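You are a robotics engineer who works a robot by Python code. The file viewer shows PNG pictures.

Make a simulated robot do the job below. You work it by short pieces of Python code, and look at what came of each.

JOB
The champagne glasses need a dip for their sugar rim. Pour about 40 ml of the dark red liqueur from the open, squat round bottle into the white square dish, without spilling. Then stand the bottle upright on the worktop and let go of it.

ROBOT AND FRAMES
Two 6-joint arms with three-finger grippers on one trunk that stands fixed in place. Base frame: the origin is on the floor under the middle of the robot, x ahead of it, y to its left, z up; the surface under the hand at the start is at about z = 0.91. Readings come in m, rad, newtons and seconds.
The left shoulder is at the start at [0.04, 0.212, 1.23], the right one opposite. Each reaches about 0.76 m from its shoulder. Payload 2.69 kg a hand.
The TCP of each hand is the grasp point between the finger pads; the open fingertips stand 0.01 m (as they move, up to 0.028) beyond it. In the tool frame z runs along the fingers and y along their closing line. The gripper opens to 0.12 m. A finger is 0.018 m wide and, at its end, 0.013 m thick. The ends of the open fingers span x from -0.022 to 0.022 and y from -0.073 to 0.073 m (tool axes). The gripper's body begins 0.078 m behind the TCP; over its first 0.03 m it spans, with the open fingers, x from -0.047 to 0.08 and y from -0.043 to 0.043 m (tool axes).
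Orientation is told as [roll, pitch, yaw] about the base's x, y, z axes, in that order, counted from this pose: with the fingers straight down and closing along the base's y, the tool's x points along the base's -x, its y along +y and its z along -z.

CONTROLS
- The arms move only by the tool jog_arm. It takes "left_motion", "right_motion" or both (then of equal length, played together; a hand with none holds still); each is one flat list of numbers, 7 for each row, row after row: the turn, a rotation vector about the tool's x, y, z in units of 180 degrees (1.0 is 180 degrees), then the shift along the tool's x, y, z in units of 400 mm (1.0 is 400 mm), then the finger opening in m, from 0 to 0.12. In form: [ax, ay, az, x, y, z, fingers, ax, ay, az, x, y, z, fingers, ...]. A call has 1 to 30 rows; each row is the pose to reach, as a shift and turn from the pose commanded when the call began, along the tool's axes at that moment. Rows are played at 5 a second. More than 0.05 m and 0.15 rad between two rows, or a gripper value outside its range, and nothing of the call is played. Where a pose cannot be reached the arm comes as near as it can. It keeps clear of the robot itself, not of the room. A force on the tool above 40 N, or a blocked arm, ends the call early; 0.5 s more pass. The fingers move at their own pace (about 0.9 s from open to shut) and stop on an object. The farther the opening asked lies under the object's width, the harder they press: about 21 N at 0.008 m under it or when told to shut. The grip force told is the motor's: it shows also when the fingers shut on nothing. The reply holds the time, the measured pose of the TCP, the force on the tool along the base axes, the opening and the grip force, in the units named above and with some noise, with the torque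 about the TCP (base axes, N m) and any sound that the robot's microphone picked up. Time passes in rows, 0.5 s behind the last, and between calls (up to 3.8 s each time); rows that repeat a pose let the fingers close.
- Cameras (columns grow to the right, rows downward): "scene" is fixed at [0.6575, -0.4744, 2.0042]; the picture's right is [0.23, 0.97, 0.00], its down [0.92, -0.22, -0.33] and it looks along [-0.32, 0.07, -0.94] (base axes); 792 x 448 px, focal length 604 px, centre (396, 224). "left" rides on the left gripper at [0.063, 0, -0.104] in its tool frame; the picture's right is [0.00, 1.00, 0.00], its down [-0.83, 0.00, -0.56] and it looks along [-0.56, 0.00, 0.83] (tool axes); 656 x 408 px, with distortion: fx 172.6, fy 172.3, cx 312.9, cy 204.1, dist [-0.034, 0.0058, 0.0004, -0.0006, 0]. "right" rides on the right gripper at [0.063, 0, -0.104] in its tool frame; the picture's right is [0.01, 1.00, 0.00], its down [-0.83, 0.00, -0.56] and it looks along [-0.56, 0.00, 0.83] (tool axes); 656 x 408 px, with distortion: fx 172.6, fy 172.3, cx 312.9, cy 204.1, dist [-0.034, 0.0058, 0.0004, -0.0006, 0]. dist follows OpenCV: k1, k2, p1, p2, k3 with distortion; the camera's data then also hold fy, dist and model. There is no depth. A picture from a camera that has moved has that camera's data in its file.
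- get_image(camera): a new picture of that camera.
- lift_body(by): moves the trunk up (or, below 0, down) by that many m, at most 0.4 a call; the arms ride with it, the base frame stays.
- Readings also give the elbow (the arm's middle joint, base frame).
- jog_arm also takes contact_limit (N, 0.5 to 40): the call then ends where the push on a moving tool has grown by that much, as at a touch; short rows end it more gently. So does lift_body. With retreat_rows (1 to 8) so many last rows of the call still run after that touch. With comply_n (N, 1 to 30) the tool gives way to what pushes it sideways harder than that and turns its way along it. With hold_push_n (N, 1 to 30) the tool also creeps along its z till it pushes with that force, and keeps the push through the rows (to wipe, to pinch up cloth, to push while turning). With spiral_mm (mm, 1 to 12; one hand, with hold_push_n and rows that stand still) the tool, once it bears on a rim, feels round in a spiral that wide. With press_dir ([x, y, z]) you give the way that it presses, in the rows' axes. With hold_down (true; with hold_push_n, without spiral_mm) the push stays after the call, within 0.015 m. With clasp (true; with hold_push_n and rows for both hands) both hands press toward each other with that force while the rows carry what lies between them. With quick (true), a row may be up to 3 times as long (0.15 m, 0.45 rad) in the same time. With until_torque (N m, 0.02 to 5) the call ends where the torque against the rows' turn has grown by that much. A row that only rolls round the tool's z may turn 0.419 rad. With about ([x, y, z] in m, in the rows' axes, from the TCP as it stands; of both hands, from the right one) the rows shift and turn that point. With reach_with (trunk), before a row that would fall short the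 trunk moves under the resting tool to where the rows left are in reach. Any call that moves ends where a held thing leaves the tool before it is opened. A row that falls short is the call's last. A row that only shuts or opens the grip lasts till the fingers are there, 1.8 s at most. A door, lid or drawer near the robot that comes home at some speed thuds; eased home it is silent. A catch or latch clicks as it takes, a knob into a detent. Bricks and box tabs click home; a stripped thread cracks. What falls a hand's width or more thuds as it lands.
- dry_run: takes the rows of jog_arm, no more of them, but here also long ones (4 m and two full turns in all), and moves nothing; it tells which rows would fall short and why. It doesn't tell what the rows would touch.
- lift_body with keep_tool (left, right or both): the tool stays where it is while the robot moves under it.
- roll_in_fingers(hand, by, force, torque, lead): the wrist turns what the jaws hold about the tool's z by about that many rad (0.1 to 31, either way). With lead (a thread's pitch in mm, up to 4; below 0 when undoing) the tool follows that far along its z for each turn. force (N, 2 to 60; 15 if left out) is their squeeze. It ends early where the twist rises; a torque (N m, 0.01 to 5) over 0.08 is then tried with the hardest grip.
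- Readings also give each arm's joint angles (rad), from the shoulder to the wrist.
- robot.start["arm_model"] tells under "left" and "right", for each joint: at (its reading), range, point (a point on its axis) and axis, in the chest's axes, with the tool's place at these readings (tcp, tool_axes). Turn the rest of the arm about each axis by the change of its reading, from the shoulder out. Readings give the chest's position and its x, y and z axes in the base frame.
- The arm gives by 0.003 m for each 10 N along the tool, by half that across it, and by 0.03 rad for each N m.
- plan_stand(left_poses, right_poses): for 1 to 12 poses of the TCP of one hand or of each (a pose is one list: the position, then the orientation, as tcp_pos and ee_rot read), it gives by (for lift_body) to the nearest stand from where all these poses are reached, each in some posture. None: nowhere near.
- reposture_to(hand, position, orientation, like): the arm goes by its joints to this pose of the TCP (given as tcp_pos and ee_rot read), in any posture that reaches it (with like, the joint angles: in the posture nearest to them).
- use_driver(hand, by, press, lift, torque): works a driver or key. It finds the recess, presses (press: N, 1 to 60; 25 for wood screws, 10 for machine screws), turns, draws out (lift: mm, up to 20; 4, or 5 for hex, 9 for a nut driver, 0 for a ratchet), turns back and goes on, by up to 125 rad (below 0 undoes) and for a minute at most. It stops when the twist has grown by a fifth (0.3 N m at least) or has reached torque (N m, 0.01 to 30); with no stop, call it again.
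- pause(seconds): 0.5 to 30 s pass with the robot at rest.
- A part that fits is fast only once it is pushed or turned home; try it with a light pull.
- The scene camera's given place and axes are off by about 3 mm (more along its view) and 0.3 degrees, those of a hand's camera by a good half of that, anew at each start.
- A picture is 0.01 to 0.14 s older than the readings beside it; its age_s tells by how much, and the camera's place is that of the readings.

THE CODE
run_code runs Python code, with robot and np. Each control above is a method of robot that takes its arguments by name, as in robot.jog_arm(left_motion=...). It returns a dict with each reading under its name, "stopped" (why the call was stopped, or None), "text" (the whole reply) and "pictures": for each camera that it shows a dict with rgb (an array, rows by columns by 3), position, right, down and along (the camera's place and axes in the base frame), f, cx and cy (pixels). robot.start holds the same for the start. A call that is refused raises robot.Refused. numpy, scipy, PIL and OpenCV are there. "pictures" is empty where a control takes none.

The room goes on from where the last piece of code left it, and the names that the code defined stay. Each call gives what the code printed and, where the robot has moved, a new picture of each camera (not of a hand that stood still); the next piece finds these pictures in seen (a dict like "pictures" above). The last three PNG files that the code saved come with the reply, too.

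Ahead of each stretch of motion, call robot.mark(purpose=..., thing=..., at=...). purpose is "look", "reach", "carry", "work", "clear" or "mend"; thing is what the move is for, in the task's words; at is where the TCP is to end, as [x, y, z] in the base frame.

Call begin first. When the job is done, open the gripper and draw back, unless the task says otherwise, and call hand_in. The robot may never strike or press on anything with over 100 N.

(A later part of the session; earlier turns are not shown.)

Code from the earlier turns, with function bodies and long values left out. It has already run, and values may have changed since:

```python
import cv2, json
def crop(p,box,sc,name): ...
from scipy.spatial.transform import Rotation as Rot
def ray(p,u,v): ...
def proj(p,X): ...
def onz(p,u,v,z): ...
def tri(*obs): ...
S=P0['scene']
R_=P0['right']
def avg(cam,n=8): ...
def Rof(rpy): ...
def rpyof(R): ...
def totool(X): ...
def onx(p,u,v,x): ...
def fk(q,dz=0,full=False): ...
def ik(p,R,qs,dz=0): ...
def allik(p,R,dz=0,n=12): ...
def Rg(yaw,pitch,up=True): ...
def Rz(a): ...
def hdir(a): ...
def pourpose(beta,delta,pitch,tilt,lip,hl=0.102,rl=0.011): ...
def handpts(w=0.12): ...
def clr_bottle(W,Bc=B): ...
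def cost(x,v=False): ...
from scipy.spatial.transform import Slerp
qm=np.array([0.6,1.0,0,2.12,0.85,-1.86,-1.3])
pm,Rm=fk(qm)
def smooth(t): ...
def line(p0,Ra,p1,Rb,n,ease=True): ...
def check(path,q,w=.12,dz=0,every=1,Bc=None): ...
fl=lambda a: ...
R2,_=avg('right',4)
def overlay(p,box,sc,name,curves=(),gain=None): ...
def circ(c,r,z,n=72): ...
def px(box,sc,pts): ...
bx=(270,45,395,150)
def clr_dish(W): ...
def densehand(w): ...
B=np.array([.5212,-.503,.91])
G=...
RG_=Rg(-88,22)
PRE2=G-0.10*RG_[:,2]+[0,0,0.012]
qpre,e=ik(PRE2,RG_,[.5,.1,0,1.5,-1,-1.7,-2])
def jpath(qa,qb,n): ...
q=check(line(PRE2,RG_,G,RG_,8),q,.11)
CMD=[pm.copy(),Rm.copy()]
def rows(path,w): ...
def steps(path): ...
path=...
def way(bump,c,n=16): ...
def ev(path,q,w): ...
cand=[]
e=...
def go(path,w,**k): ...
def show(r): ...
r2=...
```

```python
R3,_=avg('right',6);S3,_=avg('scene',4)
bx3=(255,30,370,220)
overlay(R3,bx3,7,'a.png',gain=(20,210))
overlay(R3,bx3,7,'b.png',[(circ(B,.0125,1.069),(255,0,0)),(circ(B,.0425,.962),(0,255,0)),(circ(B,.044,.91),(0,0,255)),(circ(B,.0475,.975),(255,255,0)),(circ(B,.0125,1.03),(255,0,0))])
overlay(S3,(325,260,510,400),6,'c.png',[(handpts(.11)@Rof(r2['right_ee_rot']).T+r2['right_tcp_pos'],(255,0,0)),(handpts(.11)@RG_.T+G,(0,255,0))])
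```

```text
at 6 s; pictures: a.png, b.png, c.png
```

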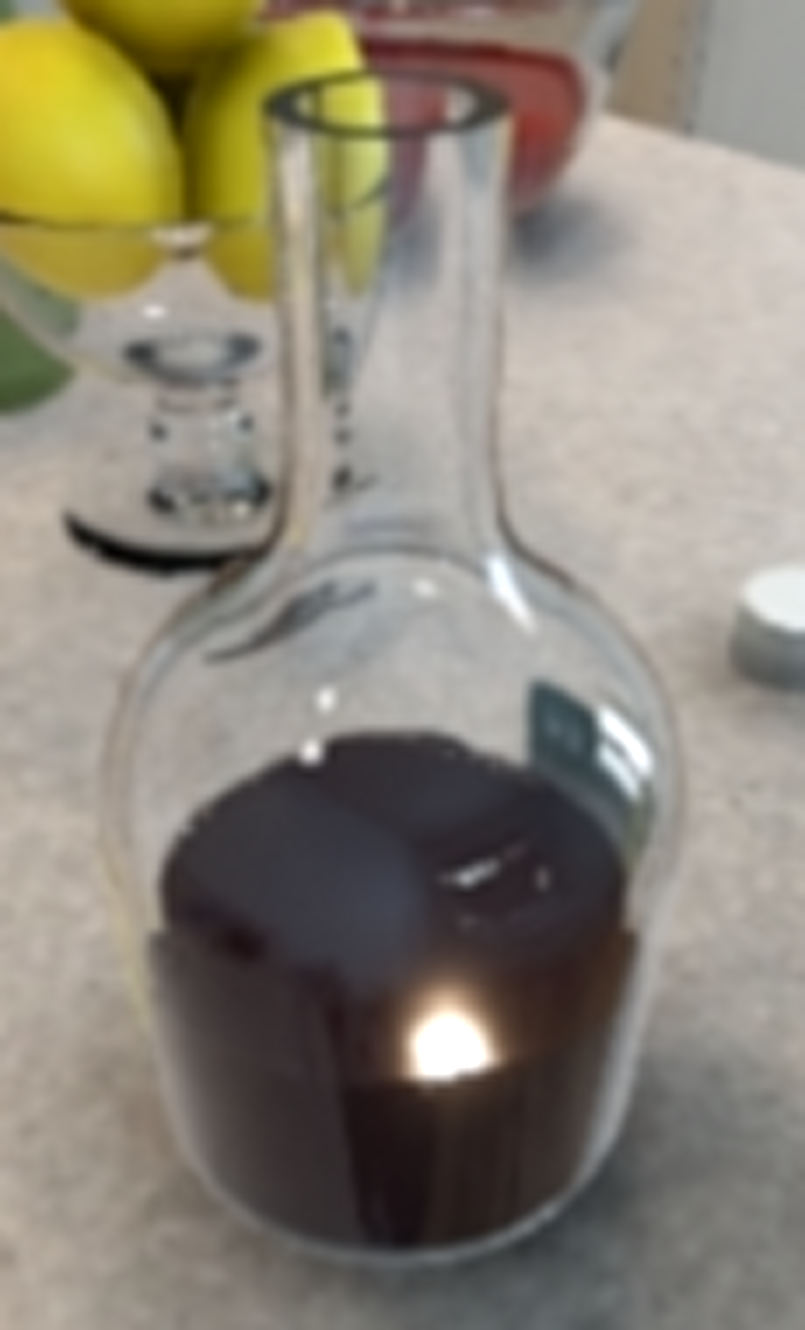

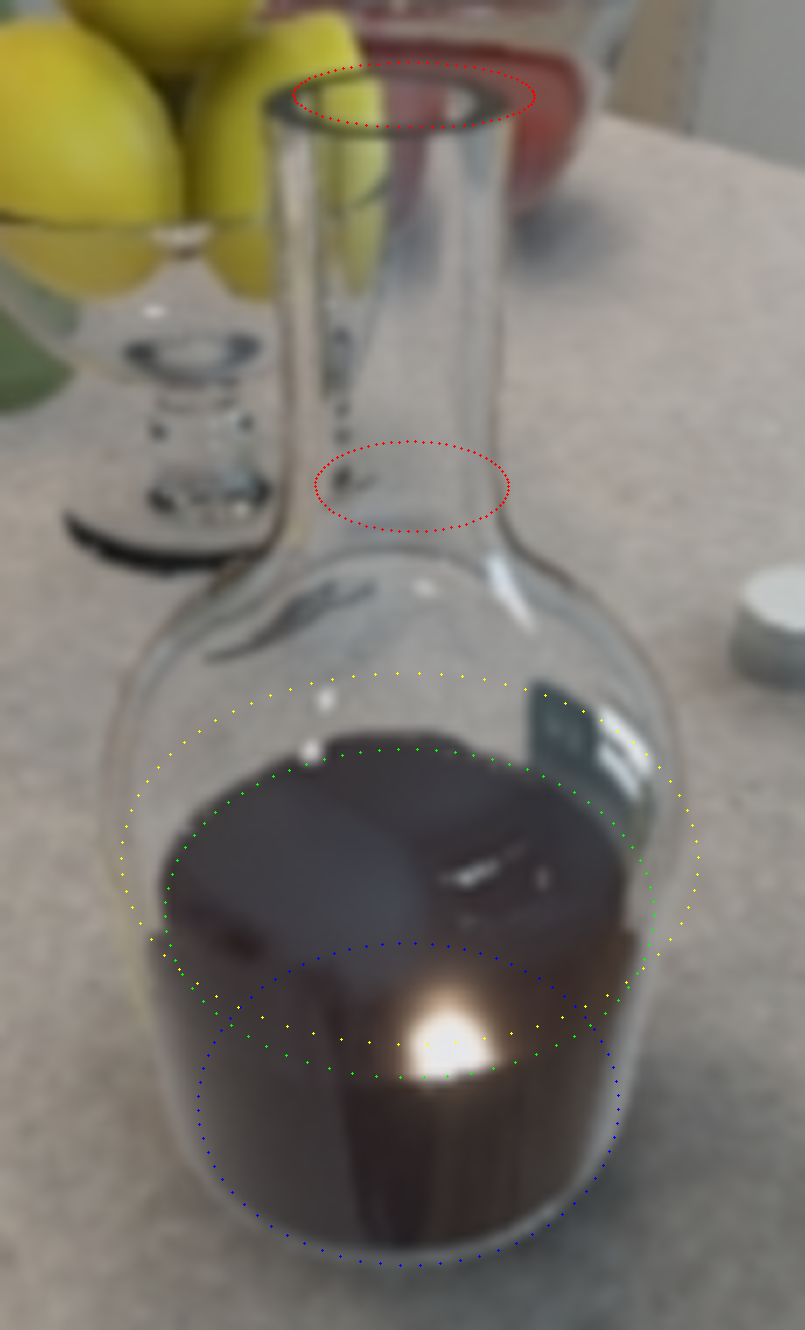

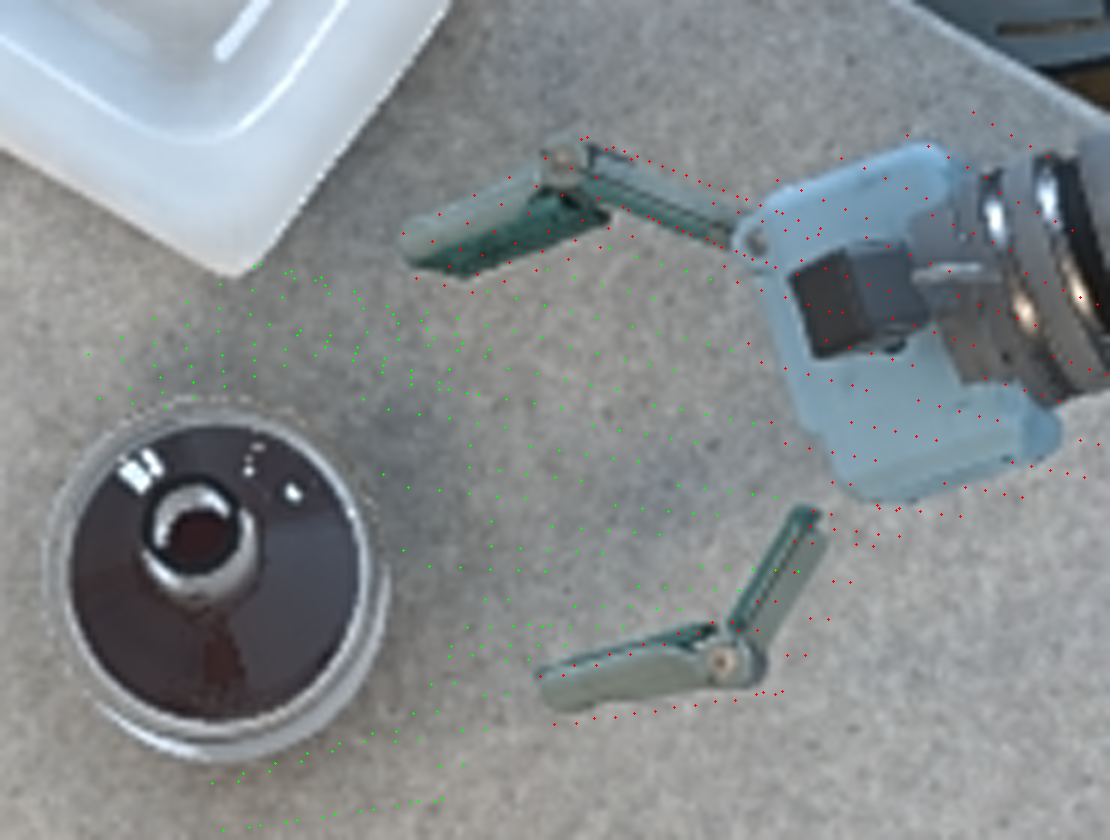

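```python
m3=px(bx3,7,[387,104])
print('mouth',tri((R2,*px(bx,9,[164,292])),(R3,*m3)), tri((R_,220+397/7-.5,160+523/7-.5),(R2,*px(bx,9,[164,292])),(R3,*m3)))
sL=px(bx3,7,[(268,130),(275,300),(283,450),(280,530),(245,562),(200,597),(160,635),(125,685),(105,750),(100,820),(108,890),(125,970),(148,1060),(172,1135),(215,1200),(290,1248),(390,1266)])
sR=px(bx3,7,[(510,130),(505,300),(500,450),(512,530),(560,565),(605,600),(645,645),(672,700),(686,770),(684,840),(670,920),(652,1010),(637,1090),(612,1155),(560,1215),(490,1250),(400,1266)])
B=np.array([.5243,-.503,.91])
zs=np.arange(.91,1.07,.005)
def dens(P,n=8): return np.concatenate([np.linspace(a,b,n) for a,b in zip(P,P[1:])])
def prof(p,sil,Bc):
    rs=[ray(p,u,v) for u,v in dens(sil)];o=rs[0][0];d=np.array([x[1] for x in rs])
    return np.array([np.hypot(*((o+d*((z-o[2])/d[:,2:]))-Bc)[:,:2].T).min() for z in zs])
pl,pr=prof(R3,sL,B),prof(R3,sR,B)
for z,a,b in zip(zs,pl,pr): print(round(z,3),round(a*1e3,1),round(b*1e3,1),round((a+b)*500,1))
```

```text
mouth (array([ 0.5238, -0.5037,  1.0676]), [0.0004, 0.0004]) (array([ 0.5236, -0.5031,  1.0676]), [0.0007, 0.0006, 0.0006])
0.91 43.5 43.7 43.6
0.915 46.1 46.8 46.4
0.92 47.2 48.6 47.9
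0.925 47.4 49.0 48.2
0.93 47.6 49.1 48.3
0.935 47.8 48.9 48.4
0.94 47.8 48.7 48.3
0.945 47.8 48.5 48.2
0.95 47.8 48.4 48.1
0.955 47.8 48.3 48.0
0.96 47.7 48.2 47.9
0.965 47.6 48.0 47.8
0.97 47.4 47.8 47.6
0.975 47.1 47.6 47.3
0.98 46.5 47.4 47.0
0.985 45.7 46.7 46.2
0.99 44.4 45.8 45.1
0.995 42.4 44.0 43.2
1.0 39.3 41.6 40.4
1.005 34.5 37.5 36.0
1.01 28.8 31.8 30.3
1.015 22.8 25.6 24.2
1.02 17.4 19.4 18.4
1.025 14.4 16.4 15.4
1.03 13.7 15.2 14.5
1.035 13.2 14.3 13.8
1.04 13.2 14.2 13.7
1.045 13.2 14.2 13.7
1.05 13.1 14.0 13.5
1.055 12.8 13.8 13.3
1.06 12.5 13.5 13.0
1.065 12.9 13.8 13.4
1.07 21.0 21.4 21.2
at 6 s; pictures: none, as the robot has not moved
```

```python
B=np.array([.524,-.5032,.91])
G=B+[0,0,.0475]+0.003*RG_[:,2]
p0=CMD[0].copy();path=[]
c=G-0.07*RG_[:,2]+[0.001,0,0.004]
for t in np.arange(1,11)/10:
    u=smooth(t);path.append((p0*(1-u)**2+2*u*(1-u)*c+G*u*u,RG_))
r3=go(path,.11);show(r3)
R4,_=avg('right',4);S4,_=avg('scene',3)
overlay(R4,(150,0,490,300),3,'a.png',[(circ(B,.048,.957),(255,255,0))])
overlay(S4,(310,270,460,410),6,'b.png')
```

```text
clock: 8.3
right_tcp_pos: [0.5245, -0.5074, 0.9569]
right_ee_rot: [-0.007, 1.189, 1.6]
right_force: [-0.1, 0.4, -0.2]
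right_ft_torque: [-0.01, -0.03, 0.03]
right_grip_width: 0.1108
right_finger_force: 0.1
right_joint angles: [0.888, 0.182, 0.0, 0.66, -1.072, -1.401, -1.623]
right_elbow: [0.2837, -0.2639, 1.0691]
right joints allow a turn about the tool's z of: [4.538, -1.396]
trunk travel left (down, up): [-0.358, 0.14]
chest position: [0.0008, 0.0006, 1.2299]
chest axes: [[1.0, 0.0, -0.0003], [0.0, 1.0, 0.0001], [0.0003, -0.0001, 1.0]]
err [ 0.0004 -0.0014  0.0005] [-0.0021 -0.0027  0.0008]
at 8 s; pictures: scene, right, a.png, b.png
```

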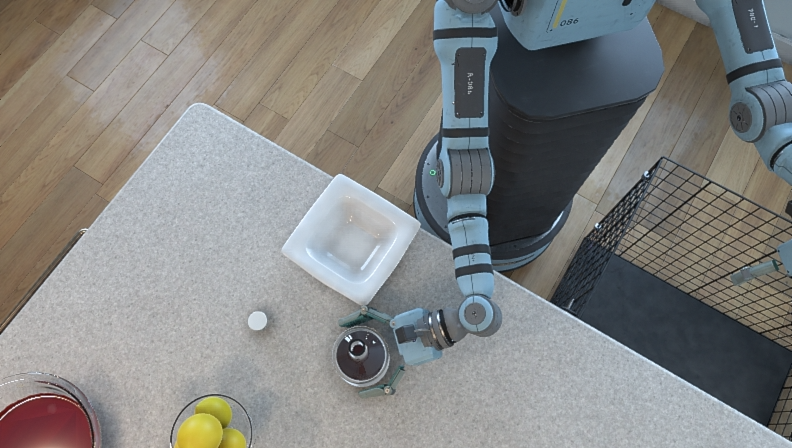

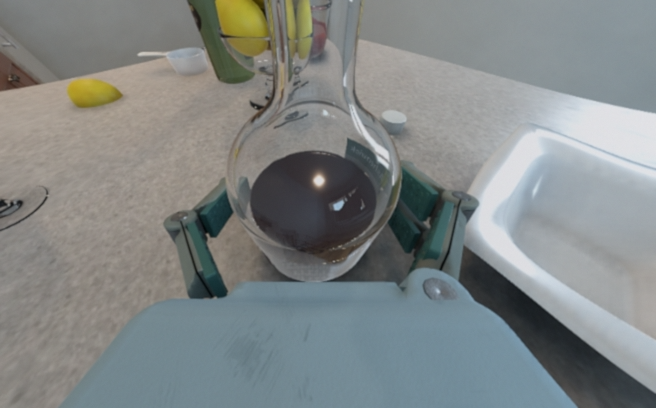

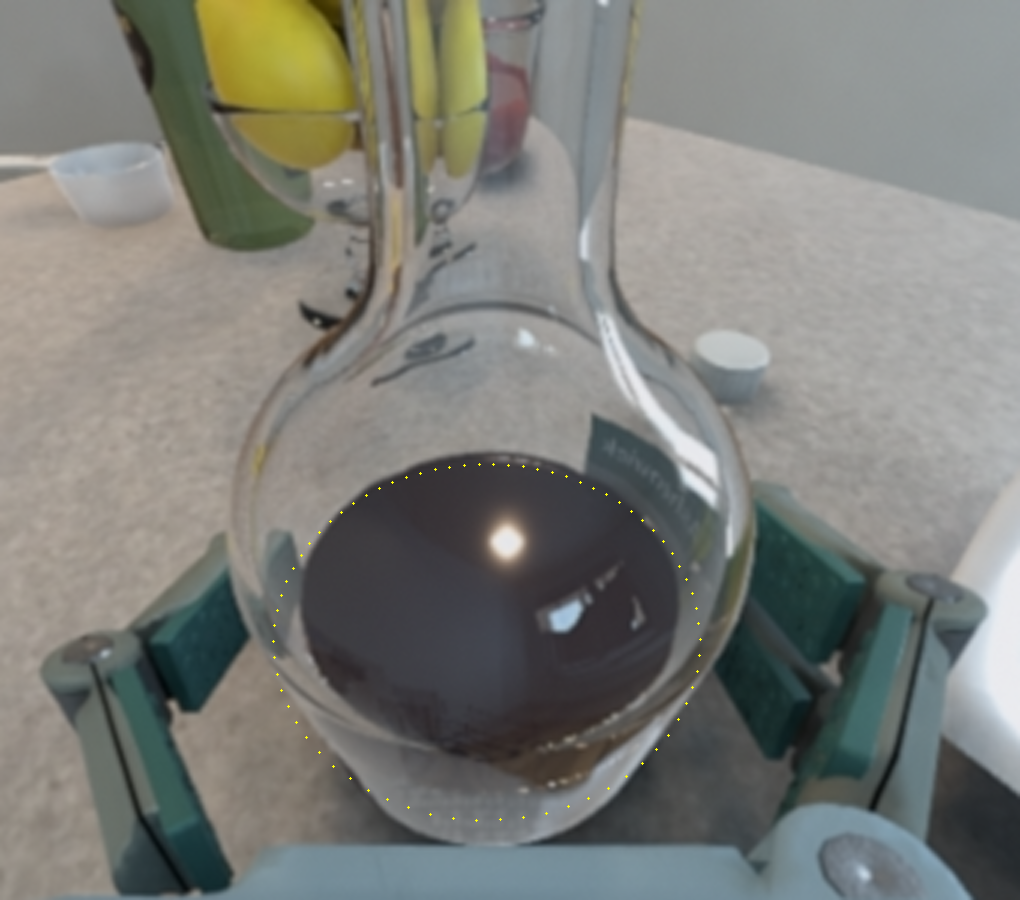

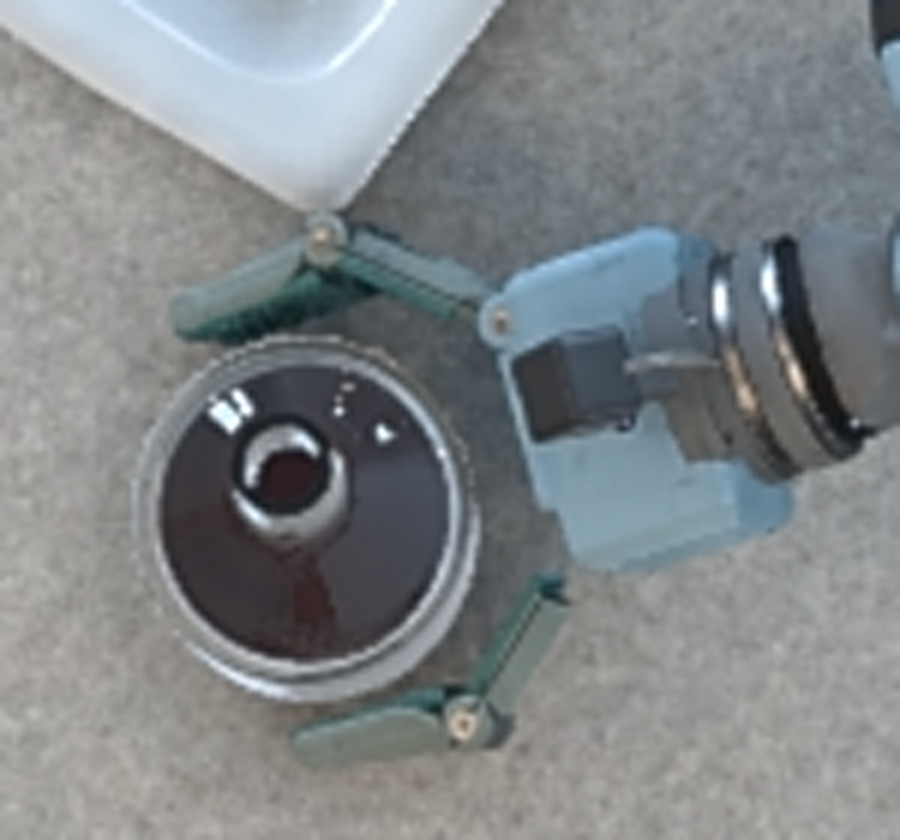

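```python
r4=go([tuple(CMD)],.08);show(r4)
R5,_=avg('right',6);S5,_=avg('scene',3)
overlay(R5,(150,0,490,300),3,'a.png')
overlay(S5,(310,270,460,410),6,'b.png')
```

```text
clock: 9.1
right_tcp_pos: [0.525, -0.5074, 0.9568]
right_ee_rot: [-0.007, 1.19, 1.598]
right_force: [-0.7, -1.6, 0.7]
right_mean force: [0.13, -0.2, 0.1]
right_ft_torque: [-0.01, -0.02, -0.05]
right_grip_width: 0.0915
right_finger_force: 20.0
right_joint angles: [0.89, 0.182, 0.0, 0.656, -1.072, -1.4, -1.621]
right_elbow: [0.2809, -0.2674, 1.0689]
right joints allow a turn about the tool's z of: [4.538, -1.396]
trunk travel left (down, up): [-0.358, 0.14]
chest position: [0.0009, 0.0007, 1.2299]
chest axes: [[1.0, 0.0, -0.0003], [0.0, 1.0, 0.0001], [0.0003, -0.0001, 1.0]]
err [ 0.0009 -0.0014  0.0004] [-0.0031 -0.0027 -0.0012]
at 9 s; pictures: scene, right, a.png, b.png
```

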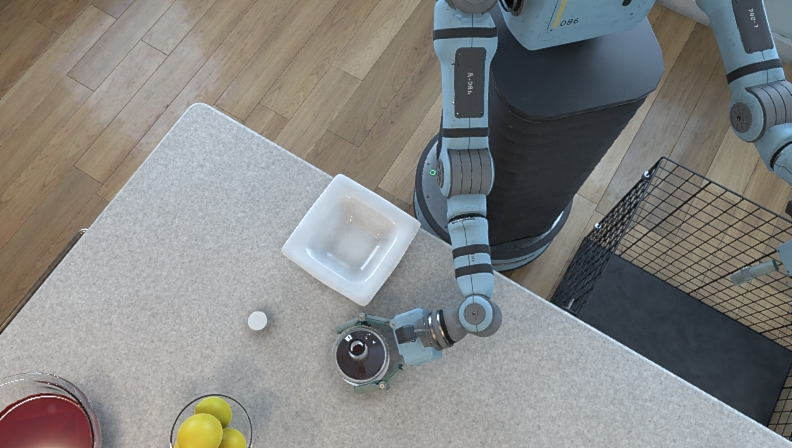

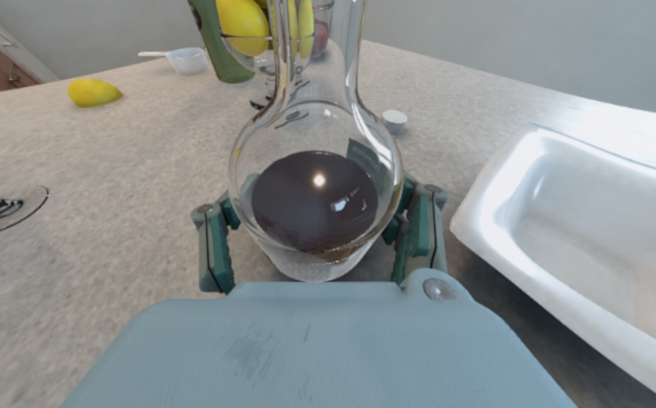

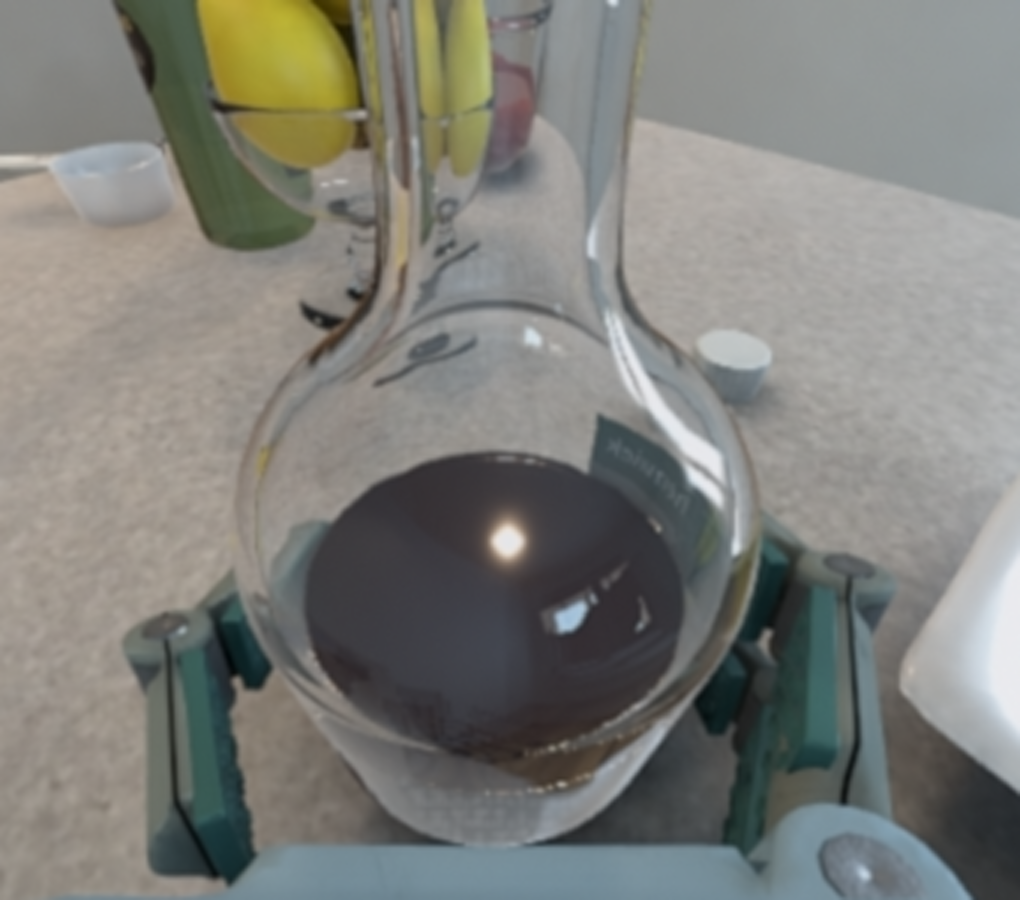

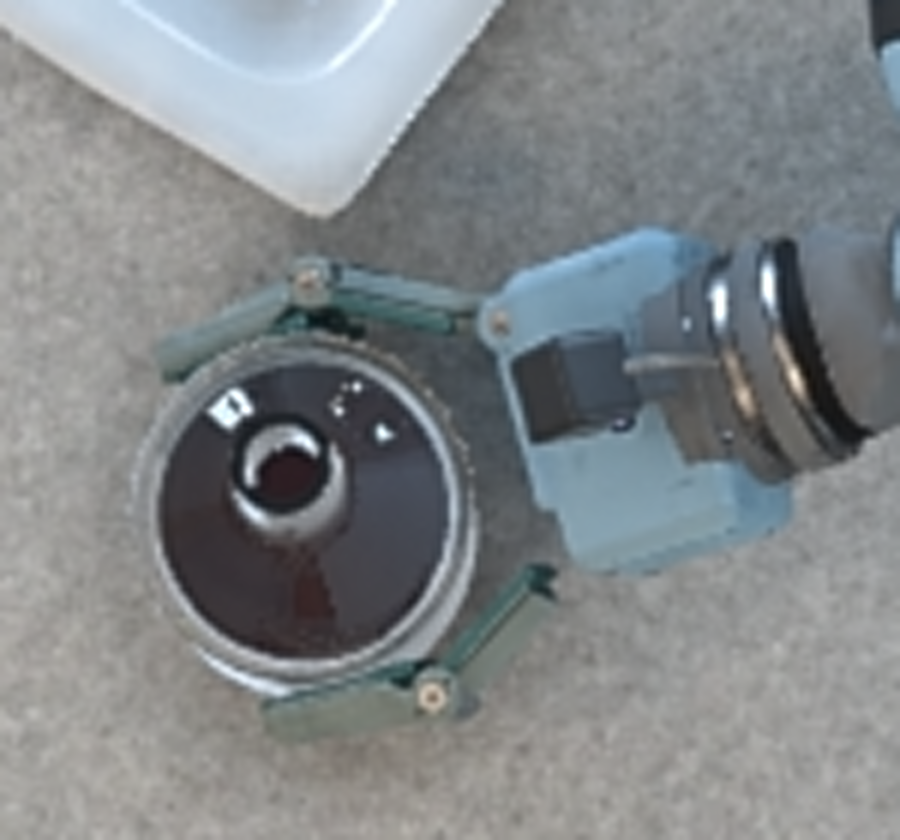

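```python
pg=np.array(r4['right_tcp_pos']);Rgm=Rof(r4['right_ee_rot'])
Bt=Rgm.T@(B-pg);At=Rgm.T@np.array([0,0,1.])   # bottle base & axis in tool frame
print(Bt,At)
b5=(150,0,490,300)
sL5=px(b5,3,[(350,0),(366,120),(376,230),(372,285),(350,322),(305,355),(268,398),(245,450),(235,520),(240,585),(258,645),(290,700),(330,750),(375,805),(430,836),(490,846)])
sR5=px(b5,3,[(655,0),(636,120),(624,230),(627,285),(648,322),(692,357),(728,400),(750,450),(762,520),(756,585),(733,645),(695,700),(655,750),(610,805),(555,836),(495,846)])
zs=np.arange(.91,1.07,.005)
pl5,pr5=prof(R5,sL5,B),prof(R5,sR5,B)
print(np.c_[zs,pl5*1e3,pr5*1e3,(pl5+pr5)*500,(pl+pr)*500].round(3))
```

```text
[-0.04501817  0.00097966  0.0134642 ] [ 0.92836897 -0.0026016  -0.37165077]
[[ 0.91  43.594 43.907 43.751 43.573]
 [ 0.915 44.465 44.771 44.618 46.433]
 [ 0.92  45.338 45.626 45.482 47.855]
 [ 0.925 45.846 46.479 46.162 48.183]
 [ 0.93  45.937 47.293 46.615 48.33 ]
 [ 0.935 46.036 47.341 46.688 48.359]
 [ 0.94  46.123 47.395 46.759 48.272]
 [ 0.945 46.209 47.45  46.829 48.172]
 [ 0.95  46.294 47.504 46.899 48.112]
 [ 0.955 46.358 47.538 46.948 48.036]
 [ 0.96  46.426 47.578 47.002 47.938]
 [ 0.965 46.506 47.61  47.058 47.787]
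 [ 0.97  46.487 47.648 47.068 47.623]
 [ 0.975 46.207 47.62  46.914 47.332]
 [ 0.98  45.723 47.484 46.603 46.955]
 [ 0.985 44.761 47.249 46.005 46.175]
 [ 0.99  43.246 46.364 44.805 45.108]
 [ 0.995 41.419 44.627 43.023 43.184]
 [ 1.    38.934 41.972 40.453 40.417]
 [ 1.005 35.675 38.676 37.176 36.038]
 [ 1.01  30.244 33.204 31.724 30.311]
 [ 1.015 23.083 26.15  24.617 24.226]
 [ 1.02  17.864 20.867 19.365 18.408]
 [ 1.025 14.167 16.996 15.582 15.38 ]
 [ 1.03  12.882 15.662 14.272 14.474]
 [ 1.035 12.439 15.203 13.821 13.766]
 [ 1.04  12.188 14.856 13.522 13.67 ]
 [ 1.045 11.978 14.719 13.349 13.69 ]
 [ 1.05  25.117 25.361 25.239 13.536]
 [ 1.055 69.58  69.58  69.58  13.256]
 [ 1.06  70.456 70.456 70.456 13.021]
 [ 1.065 71.333 71.332 71.332 13.376]
 [ 1.07  72.209 72.208 72.208 21.214]]
at 9 s; pictures: none, as the robot has not moved
```

```python
from scipy.interpolate import PchipInterpolator
from scipy.ndimage import gaussian_filter1d, map_coordinates, gaussian_filter
hh=np.array([0,2,5,10,55,60,65,70,75,80,85,90,95,100,105,110,115,120,125,135,158])/1e3
rr=np.array([43.5,45,46.3,47.2,47.2,47.2,47.1,46.7,46.0,44.8,43,40.3,36.3,30.8,24.2,18.6,15.3,14.2,13.7,13.4,12.8])/1e3
hg=np.arange(-0.01,0.17,0.0001)
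ro=gaussian_filter1d(PchipInterpolator(hh,rr)(np.clip(hg,0,.158)),10)
HL=.158
def inner(wb,wn=.0033,mode=0):
    w=wn+(wb-wn)*np.clip((ro-.0135)/(.0472-.0135),0,1)
    if mode==0: return ro-w
    sl=np.gradient(ro,hg);n=np.sqrt(1+sl*sl)
    h2=hg+w*sl/n;r2=ro-w/n;o=np.argsort(h2)
    return gaussian_filter1d(np.interp(hg,h2[o],r2[o]),8)
def hit(o,d,rp,sign,tmax,n=120,t0=2e-5):
    # first crossing of r=rp(h); sign=+1 start outside, -1 start inside
    f=lambda t:sign*(np.hypot(o[:,0]+t*d[:,0],o[:,1]+t*d[:,1])-np.interp(o[:,2]+t*d[:,2],hg,rp))
    N=len(o);lo=np.full(N,np.nan);ts=np.linspace(t0,tmax,n);dt=ts[1]-ts[0]
    for t in ts[1:]:
        m=np.isnan(lo)&(f(t)<0);lo[m]=t-dt
    ok=~np.isnan(lo);lo[~ok]=0;hi=lo+dt
    for k in range(10):
        mid=(lo+hi)/2;m=f(mid)<0;hi=np.where(m,mid,hi);lo=np.where(m,lo,mid)
    X=o+hi[:,None]*d;r=np.hypot(X[:,0],X[:,1])+1e-12
    nn=np.stack([X[:,0]/r,X[:,1]/r,-np.interp(X[:,2],hg,np.gradient(rp,hg))],1);nn/=np.linalg.norm(nn,axis=1)[:,None]
    return X,nn,ok
def refr(d,n,eta):
    c=-(d*n).sum(1);k=1-eta**2*(1-c*c);ok=k>0
    return eta*d+(eta*c-np.sqrt(np.maximum(k,0)))[:,None]*n,ok
def rays(p,uv):
    uv=np.asarray(uv,float)
    if 'dist' in p:
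        K=np.array([[p['f'],0,p['cx']],[0,p['fy'],p['cy']],[0,0,1]])
        xy=cv2.undistortPointsIter(uv[:,None],K,np.array(p['dist']),None,None,(3,50,1e-9))[:,0]
    else: xy=(uv-[p['cx'],p['cy']])/p['f']
    d=p['along']+xy[:,:1]*p['right']+xy[:,1:]*p['down'];return d/np.linalg.norm(d,axis=1)[:,None]
def trace(p,uv,Bp,Rb,ri,ior=1.5,hb=.005):
    d=rays(p,uv)@Rb;o=np.tile(Rb.T@(p['position']-Bp),(len(d),1))
    dist=np.linalg.norm(o[0]-[0,0,.08]);o=o+d*max(0,dist-.1)
    X,n,ok=hit(o,d,ro,1,.22,150);ok&=(X[:,2]>0)&(X[:,2]<HL)
    d1,k=refr(d,n,1/ior);X1,n1,k1=hit(X,d1,ri,1,.04,50);d2,k2=refr(d1,n1,ior)
    X2,n2,k3=hit(X1,d2,ri,-1,.2,130,2e-4)
    tb=(hb-X1[:,2])/d2[:,2];m=(X2[:,2]<hb)|~k3;X2[m]=(X1+tb[:,None]*d2)[m]
    return X1,X2,ok&k1&k2
I3=np.eye(3)
e5=px(b5,3,[(307,600),(325,540),(375,487),(430,461),(495,452),(560,461),(615,487),(665,540),(683,600)])
e3=px(bx3,7,[(160,885),(185,835),(240,795),(300,757),(390,732),(480,755),(545,785),(600,830),(627,885)])
eS=px((320,310),10,[(167,460),(235,290),(410,208),(585,280),(650,450),(580,630),(420,702),(240,630)])
for mode in (0,1):
  for wb in (.0028,.0033,.004,.005):
    ri=inner(wb,mode=mode);print(mode,wb)
    for p,e,Bc in((R5,e5,B+[-.001,0,0]),(R3,e3,B),(S,eS,np.array([.5212,-.5046,.91]))):
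        X1,X2,ok=trace(p,e,Bc,I3,ri);print('   ',(X2[:,2]*1e3).round(1),ok.all())
```

```text
0 0.0028
    [49.3 50.3 52.5 55.2 55.2 55.6 53.5 51.8 51.5] True
    [48.  48.7 47.1 50.4 53.2 50.5 49.  49.3 48.4] True
    [53.3 52.7 57.5 66.6 62.8 54.  44.4 48.3] True
0 0.0033
    [51.9 51.2 52.7 55.3 55.2 55.8 53.7 52.7 54.2] True
    [49.9 49.5 47.2 50.3 53.  50.3 49.  50.1 50.4] True
    [61.3 58.3 62.9 76.  76.9 71.1 64.4 61.1] True
0 0.004
    [56.  52.6 53.  55.5 55.3 55.9 54.  54.1 58.2] True
    [52.9 50.7 47.3 50.2 52.7 50.2 49.2 51.3 53.7] True
    [72.8 65.4 70.9 87.6 83.1 78.8 80.1 80. ] False
0 0.005
    [62.8 54.8 53.5 55.8 55.3 56.2 54.5 56.3 65. ] True
    [58.6 52.9 47.5 49.9 52.2 49.9 49.4 53.4 60. ] True
    [89.3 76.7 87.5 86.6 82.1 77.7 79.  84.7] False
1 0.0028
    [46.6 50.6 53.4 54.2 53.7 54.6 54.3 52.1 48.8] True
    [47.7 49.3 49.1 52.3 54.2 52.4 51.1 49.9 47.9] True
    [34.  38.5 45.1 51.3 39.8  7.1  5.  11.1] True
1 0.0033
    [48.7 51.4 53.6 54.1 53.5 54.5 54.5 52.9 50.8] True
    [49.3 49.9 49.2 52.1 53.9 52.2 51.2 50.6 49.6] True
    [44.1 45.5 51.6 59.5 55.9 48.4 33.1 35.4] True
1 0.004
    [51.8 52.6 53.9 53.9 53.2 54.4 54.8 54.1 53.9] True
    [51.9 51.  49.4 51.9 53.4 51.9 51.3 51.6 52.4] True
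    [55.5 53.9 59.3 70.  71.7 71.9 63.4 55.7] True
1 0.005
    [56.9 54.5 54.3 53.7 52.9 54.2 55.3 56.  59. ] True
    [56.4 52.8 49.7 51.5 52.8 51.5 51.6 53.3 57.4] True
    [68.9 63.9 69.4 85.9 81.7 77.5 78.8 76.8] False
at 9 s; pictures: none, as the robot has not moved
```

```python
from scipy.optimize import brentq
ri=inner(.004,mode=1);HB=.005
msk=(hg>=HB)&(hg<=HL)
def vol(th,lev):   # lev: height of surface over bottle's base centre; th tilt in deg
    t=np.radians(max(th,1e-3));r=ri[msk];a=np.clip((lev-hg[msk]*np.cos(t))/np.sin(t)/r,-1,1)
    return float((r*r*(np.pi/2+np.arcsin(a)+a*np.sqrt(1-a*a))).sum()*1e-4*1e6)
def crest(th):
    t=np.radians(th);m=msk&(hg>.1);return (hg[m]*np.cos(t)-ri[m]*np.sin(t)).max()
V0=vol(0,.0525);print('V0',V0,'cap',vol(0,.158))
for th in range(70,92,1): print(th,round(vol(th,crest(th)),1),'head at V0 %.1f'%(1e3*(brentq(lambda l:vol(th,l)-V0,-.05,.2)-crest(th))))
D=np.array([0.3157,-0.4745,0.965])
# bottle frame in tool: axis At, pour side = tool +y
Yt=np.array([0,1.,0]);Yt=Yt-At*(At@Yt);Yt/=np.linalg.norm(Yt);RBT=np.stack([Yt,np.cross(At,Yt),At],1)
LIPb=np.array([.0105,0,HL]);MIDb=np.array([0,0,.047])
def Rbot(beta,th): return Rz(beta)@Rot.from_euler('y',th,degrees=True).as_matrix()
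def pose_from(beta,th,pt,ptb=LIPb):
    Rb=Rbot(beta,th);R=Rb@RBT.T;Bp=np.array(pt)-Rb@ptb
    return Bp-R@Bt,R
def bottle_of(p,R):
    Rb=R@RBT;return p+R@Bt,Rb
BP=np.concatenate([circ([0,0],np.interp(h,hg,ro),h,36) for h in np.arange(0,.159,.004)])
def chk2(path,q,every=1):
    H=handpts(.093)
    for i,(p,R) in enumerate(path):
        q,e=ik(p,R,q);W=H@R.T+p;Bp,Rb=bottle_of(p,R);Wb=BP@Rb.T+Bp
        if i%every==0 or i==len(path)-1: print(i,p.round(3),q.round(2),round(e,4),'tilt %.1f hand-dish %.3f bottle-dish %.3f'%(np.degrees(np.arccos(Rb[2,2])),clr_dish(W),clr_dish(Wb)),'lip',(Bp+Rb@LIPb).round(3))
    return q
for beta in (-136.4,-145):
  for zl in (1.02,1.03):
    chk2([pose_from(beta,th,np.r_[D[:2],zl]-.018*hdir(beta)) for th in (74,80,84)],[-.4,.8,0,2.3,-.8,-.9,-.2])
```

```text
V0 277.56320149232886 cap 539.5256296937453
70 475.4 head at V0 -25.2
71 464.6 head at V0 -23.3
72 452.5 head at V0 -21.5
73 439.6 head at V0 -19.7
74 426.1 head at V0 -17.9
75 412.1 head at V0 -16.1
76 397.7 head at V0 -14.2
77 383.0 head at V0 -12.4
78 368.1 head at V0 -10.6
79 353.0 head at V0 -8.8
80 337.7 head at V0 -6.9
81 322.3 head at V0 -5.1
82 306.9 head at V0 -3.3
83 291.4 head at V0 -1.6
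84 275.9 head at V0 0.2
85 260.5 head at V0 1.9
86 245.1 head at V0 3.6
87 229.8 head at V0 5.3
88 214.6 head at V0 7.0
89 199.5 head at V0 8.7
90 184.6 head at V0 10.4
91 170.0 head at V0 12.0
0 [ 0.411 -0.389  1.   ] [-0.33  0.54  0.    2.25 -0.66 -0.86 -0.71] 0.0 tilt 74.0 hand-dish -0.020 bottle-dish -0.003 lip [ 0.329 -0.462  1.02 ]
1 [ 0.412 -0.388  1.012] [-0.33  0.55  0.    2.26 -0.69 -0.85 -0.59] 0.0 tilt 80.0 hand-dish -0.012 bottle-dish 0.005 lip [ 0.329 -0.462  1.02 ]
2 [ 0.413 -0.388  1.02 ] [-0.33  0.56  0.    2.27 -0.72 -0.84 -0.5 ] 0.0 tilt 84.0 hand-dish -0.008 bottle-dish 0.011 lip [ 0.329 -0.462  1.02 ]
0 [ 0.411 -0.389  1.01 ] [-0.32  0.56  0.    2.29 -0.63 -0.9  -0.73] 0.0 tilt 74.0 hand-dish -0.010 bottle-dish 0.005 lip [ 0.329 -0.462  1.03 ]
1 [ 0.412 -0.388  1.022] [-0.32  0.57  0.    2.3  -0.66 -0.89 -0.61] 0.0 tilt 80.0 hand-dish -0.003 bottle-dish 0.015 lip [ 0.329 -0.462  1.03 ]
2 [ 0.413 -0.388  1.03 ] [-0.32  0.58  0.    2.3  -0.68 -0.88 -0.52] 0.0 tilt 84.0 hand-dish 0.001 bottle-dish 0.021 lip [ 0.329 -0.462  1.03 ]
0 [ 0.423 -0.405  1.   ] [-0.2   0.41  0.    2.19 -0.72 -0.95 -0.8 ] 0.0 tilt 74.0 hand-dish -0.017 bottle-dish -0.003 lip [ 0.33  -0.464  1.02 ]
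1 [ 0.424 -0.404  1.012] [-0.2   0.42  0.    2.2  -0.75 -0.93 -0.68] 0.0 tilt 80.0 hand-dish -0.009 bottle-dish 0.005 lip [ 0.33  -0.464  1.02 ]
2 [ 0.424 -0.404  1.02 ] [-0.2   0.42  0.    2.21 -0.76 -0.93 -0.61] 0.0 tilt 84.0 hand-dish -0.005 bottle-dish 0.011 lip [ 0.33  -0.464  1.02 ]
0 [ 0.423 -0.405  1.01 ] [-0.19  0.43  0.    2.22 -0.69 -0.98 -0.82] 0.0 tilt 74.0 hand-dish -0.010 bottle-dish 0.005 lip [ 0.33  -0.464  1.03 ]
1 [ 0.424 -0.404  1.022] [-0.19  0.43  0.    2.23 -0.71 -0.97 -0.71] 0.0 tilt 80.0 hand-dish -0.003 bottle-dish 0.014 lip [ 0.33  -0.464  1.03 ]
2 [ 0.424 -0.404  1.03 ] [-0.19  0.44  0.    2.24 -0.73 -0.96 -0.64] 0.0 tilt 84.0 hand-dish 0.001 bottle-dish 0.021 lip [ 0.33  -0.464  1.03 ]
at 9 s; pictures: none, as the robot has not moved
```

```python
BETA=-138.
LIPxy=D[:2]-.025*hdir(BETA)[:2]
Bp0,Rb0=bottle_of(*CMD);M0=Bp0+Rb0@MIDb;beta0=np.degrees(np.arctan2(Rb0[1,0],Rb0[0,0]));print(beta0,M0)
Bp1,Rb1=bottle_of(*pose_from(BETA,74,np.r_[LIPxy,1.054]));M1=Bp1+Rb1@MIDb;print(M1)
dR0=Rot.from_matrix(Rb0@Rbot(beta0,0).T).as_rotvec()
def bez(P,u): 
    P=[np.array(x,float) for x in P]
    while len(P)>1: P=[a*(1-u)+b*u for a,b in zip(P,P[1:])]
    return P[0]
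cl=lambda x:min(1,max(0,x))
n=28;carry=[]
for t in np.arange(1,n+1)/n:
    M=bez([M0,M0+[0,0.0,.09],[.48,-.40,1.06],M1],smooth(t))
    p,R=pose_from(beta0+(BETA-beta0)*smooth(cl((t-.12)/.8)),74*smooth(cl((t-.2)/.8)),M,MIDb)
    carry.append((p,Rot.from_rotvec(dR0*(1-cl(t*3))).as_matrix()@R))
qc=chk2(carry,np.array(r4['right_joint angles']),2);print(steps(carry))
print(robot.dry_run(right_motion=rows(carry+[pose_from(BETA,82,np.r_[LIPxy,1.04]),pose_from(BETA,90,np.r_[LIPxy,1.03])],.08))['text'])
```

```text
-177.99952530653724 [ 0.52309256 -0.50178171  0.95659189]
[ 0.41572301 -0.38443887  1.0334975 ]
0 [ 0.524 -0.506  0.957] [ 0.88  0.18  0.    0.67 -1.07 -1.4  -1.63] 0.0 tilt 0.2 hand-dish 0.015 bottle-dish 0.037 lip [ 0.513 -0.502  1.069]
2 [ 0.524 -0.506  0.965] [ 0.88  0.18  0.    0.72 -1.06 -1.42 -1.66] 0.0 tilt 0.2 hand-dish 0.015 bottle-dish 0.037 lip [ 0.513 -0.502  1.076]
4 [ 0.523 -0.504  0.978] [ 0.85  0.19  0.    0.82 -1.05 -1.45 -1.73] 0.0 tilt 0.1 hand-dish 0.015 bottle-dish 0.035 lip [ 0.512 -0.5    1.089]
6 [ 0.521 -0.499  0.993] [ 0.79  0.19  0.    0.99 -1.02 -1.48 -1.84] 0.0 tilt 0.8 hand-dish 0.019 bottle-dish 0.033 lip [ 0.508 -0.496  1.104]
8 [ 0.517 -0.49   1.009] [ 0.71  0.2   0.    1.22 -0.97 -1.49 -1.92] 0.0 tilt 4.6 hand-dish 0.025 bottle-dish 0.030 lip [ 0.497 -0.489  1.119]
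10 [ 0.511 -0.478  1.023] [ 0.61  0.2   0.    1.46 -0.9  -1.49 -1.95] 0.0 tilt 10.8 hand-dish 0.029 bottle-dish 0.030 lip [ 0.478 -0.481  1.131]
12 [ 0.501 -0.461  1.035] [ 0.51  0.22  0.    1.69 -0.8  -1.48 -1.94] 0.0 tilt 18.9 hand-dish 0.030 bottle-dish 0.033 lip [ 0.456 -0.472  1.136]
14 [ 0.49  -0.444  1.042] [ 0.39  0.25  0.    1.9  -0.7  -1.45 -1.87] 0.0 tilt 28.2 hand-dish 0.031 bottle-dish 0.040 lip [ 0.431 -0.464  1.135]
16 [ 0.476 -0.426  1.046] [ 0.27  0.3   0.    2.07 -0.58 -1.4  -1.75] 0.0 tilt 38.0 hand-dish 0.035 bottle-dish 0.047 lip [ 0.406 -0.46   1.126]
18 [ 0.462 -0.412  1.046] [ 0.14  0.36  0.    2.2  -0.49 -1.32 -1.56] 0.0 tilt 47.8 hand-dish 0.035 bottle-dish 0.050 lip [ 0.384 -0.457  1.112]
20 [ 0.447 -0.4    1.043] [ 0.01  0.44  0.    2.28 -0.45 -1.22 -1.34] 0.0 tilt 56.8 hand-dish 0.031 bottle-dish 0.047 lip [ 0.366 -0.457  1.095]
22 [ 0.435 -0.393  1.04 ] [-0.11  0.51  0.    2.32 -0.46 -1.12 -1.12] 0.0 tilt 64.6 hand-dish 0.022 bottle-dish 0.040 lip [ 0.352 -0.458  1.077]
24 [ 0.425 -0.389  1.037] [-0.2   0.55  0.    2.34 -0.5  -1.04 -0.94] 0.0 tilt 70.4 hand-dish 0.015 bottle-dish 0.034 lip [ 0.341 -0.458  1.063]
26 [ 0.42  -0.387  1.035] [-0.23  0.55  0.    2.34 -0.55 -1.01 -0.85] 0.0 tilt 73.6 hand-dish 0.012 bottle-dish 0.030 lip [ 0.335 -0.458  1.055]
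27 [ 0.419 -0.387  1.034] [-0.24  0.55  0.    2.34 -0.55 -1.   -0.84] 0.0 tilt 74.0 hand-dish 0.012 bottle-dish 0.030 lip [ 0.334 -0.458  1.054]
(np.float64(0.011308631736084403), 0.09752756771247295)
every row is in reach
at 9 s; pictures: scene
```

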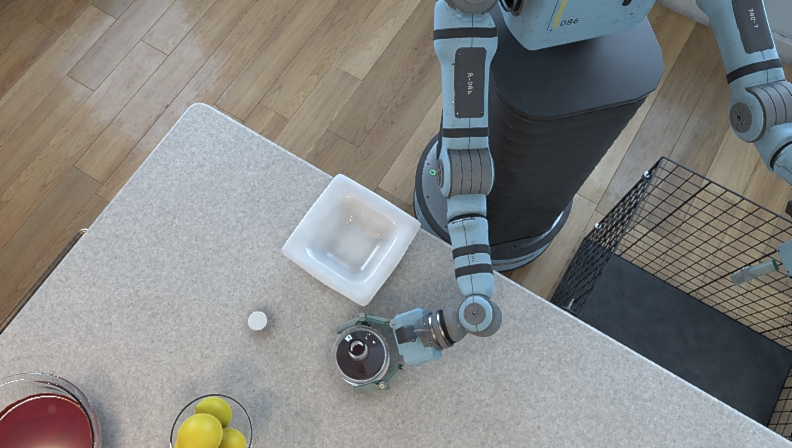

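```python
Mh=np.array([.432,-.392,1.046]);BH=-141.;n=18;carry=[]
for t in np.arange(1,n+1)/n:
    M=bez([M0,M0+[0,0.0,.08],[.49,-.42,1.05],Mh],smooth(t))
    p,R=pose_from(beta0+(BH-beta0)*smooth(cl((t-.12)/.88)),42*smooth(cl((t-.25)/.75)),M,MIDb)
    carry.append((p,Rot.from_rotvec(dR0*(1-cl(t*3))).as_matrix()@R))
qc=chk2(carry,np.array(r4['right_joint angles']),2);st=steps(carry);print(st)
assert st[1]<.15 and min(clr_dish(handpts(.093)@R.T+p) for p,R in carry)>.012
robot.mark(purpose='carry',thing='the open, squat round bottle',at=fl(carry[-1][0]))
r5=go(carry,.08);show(r5)
R6,_=avg('right',4);S6,_=avg('scene',3)
def meas(r): return bottle_of(np.array(r['right_tcp_pos']),Rof(r['right_ee_rot']))
Bp,Rb=meas(r5)
overlay(R6,b5,3,'a.png')
overlay(S6,(270,160,480,380),4,'b.png',[(circ([0,0],.0128,HL)@Rb.T+Bp-[.003,.001,0],(255,0,0))])
```

```text
0 [ 0.524 -0.506  0.959] [ 0.88  0.18  0.    0.68 -1.07 -1.41 -1.64] 0.0 tilt 0.2 hand-dish 0.015 bottle-dish 0.037 lip [ 0.513 -0.502  1.07 ]
2 [ 0.524 -0.505  0.973] [ 0.86  0.19  0.    0.78 -1.05 -1.44 -1.71] 0.0 tilt 0.1 hand-dish 0.015 bottle-dish 0.036 lip [ 0.512 -0.501  1.084]
4 [ 0.521 -0.498  0.995] [ 0.79  0.19  0.    1.01 -1.02 -1.48 -1.86] 0.0 tilt 0.1 hand-dish 0.020 bottle-dish 0.032 lip [ 0.509 -0.495  1.106]
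6 [ 0.514 -0.483  1.016] [ 0.68  0.19  0.    1.31 -0.96 -1.51 -1.99] 0.0 tilt 3.8 hand-dish 0.030 bottle-dish 0.027 lip [ 0.495 -0.482  1.127]
8 [ 0.501 -0.461  1.033] [ 0.55  0.19  0.    1.62 -0.87 -1.51 -2.05] 0.0 tilt 10.9 hand-dish 0.033 bottle-dish 0.029 lip [ 0.469 -0.466  1.14 ]
10 [ 0.484 -0.437  1.042] [ 0.41  0.21  0.    1.9  -0.75 -1.5  -2.04] 0.0 tilt 19.8 hand-dish 0.035 bottle-dish 0.036 lip [ 0.438 -0.452  1.143]
12 [ 0.465 -0.416  1.046] [ 0.27  0.25  0.    2.12 -0.61 -1.47 -1.95] 0.0 tilt 29.0 hand-dish 0.034 bottle-dish 0.041 lip [ 0.408 -0.444  1.138]
14 [ 0.448 -0.402  1.047] [ 0.14  0.33  0.    2.27 -0.48 -1.43 -1.81] 0.0 tilt 36.7 hand-dish 0.032 bottle-dish 0.043 lip [ 0.384 -0.442  1.129]
16 [ 0.437 -0.396  1.047] [ 0.06  0.41  0.    2.34 -0.42 -1.39 -1.69] 0.0 tilt 41.3 hand-dish 0.030 bottle-dish 0.042 lip [ 0.37  -0.443  1.123]
17 [ 0.435 -0.395  1.046] [ 0.04  0.42  0.    2.35 -0.41 -1.38 -1.67] 0.0 tilt 42.0 hand-dish 0.030 bottle-dish 0.042 lip [ 0.368 -0.444  1.121]
(np.float64(0.01573896086875319), 0.10076610572062919)
clock: 13.7
right_tcp_pos: [0.4356, -0.3963, 1.0469]
right_ee_rot: [-1.177, 0.76, 1.22]
right_force: [0.1, 0.5, -5.7]
right_ft_torque: [0.0, -0.01, -0.01]
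right_grip_width: 0.0915
right_finger_force: 20.4
right_joint angles: [0.052, 0.405, 0.0, 2.351, -0.414, -1.393, -1.686]
right_elbow: [0.0846, -0.3291, 0.9647]
right joints allow a turn about the tool's z of: [4.538, -1.222]
trunk travel left (down, up): [-0.358, 0.14]
chest position: [0.0005, -0.0009, 1.2287]
chest axes: [[1.0, 0.0, -0.0009], [0.0, 1.0, 0.0007], [0.0009, -0.0007, 1.0]]
err [ 0.0003 -0.0015  0.0005] [ 0.0002  0.0031 -0.0014]
at 14 s; pictures: scene, right, a.png, b.png
```

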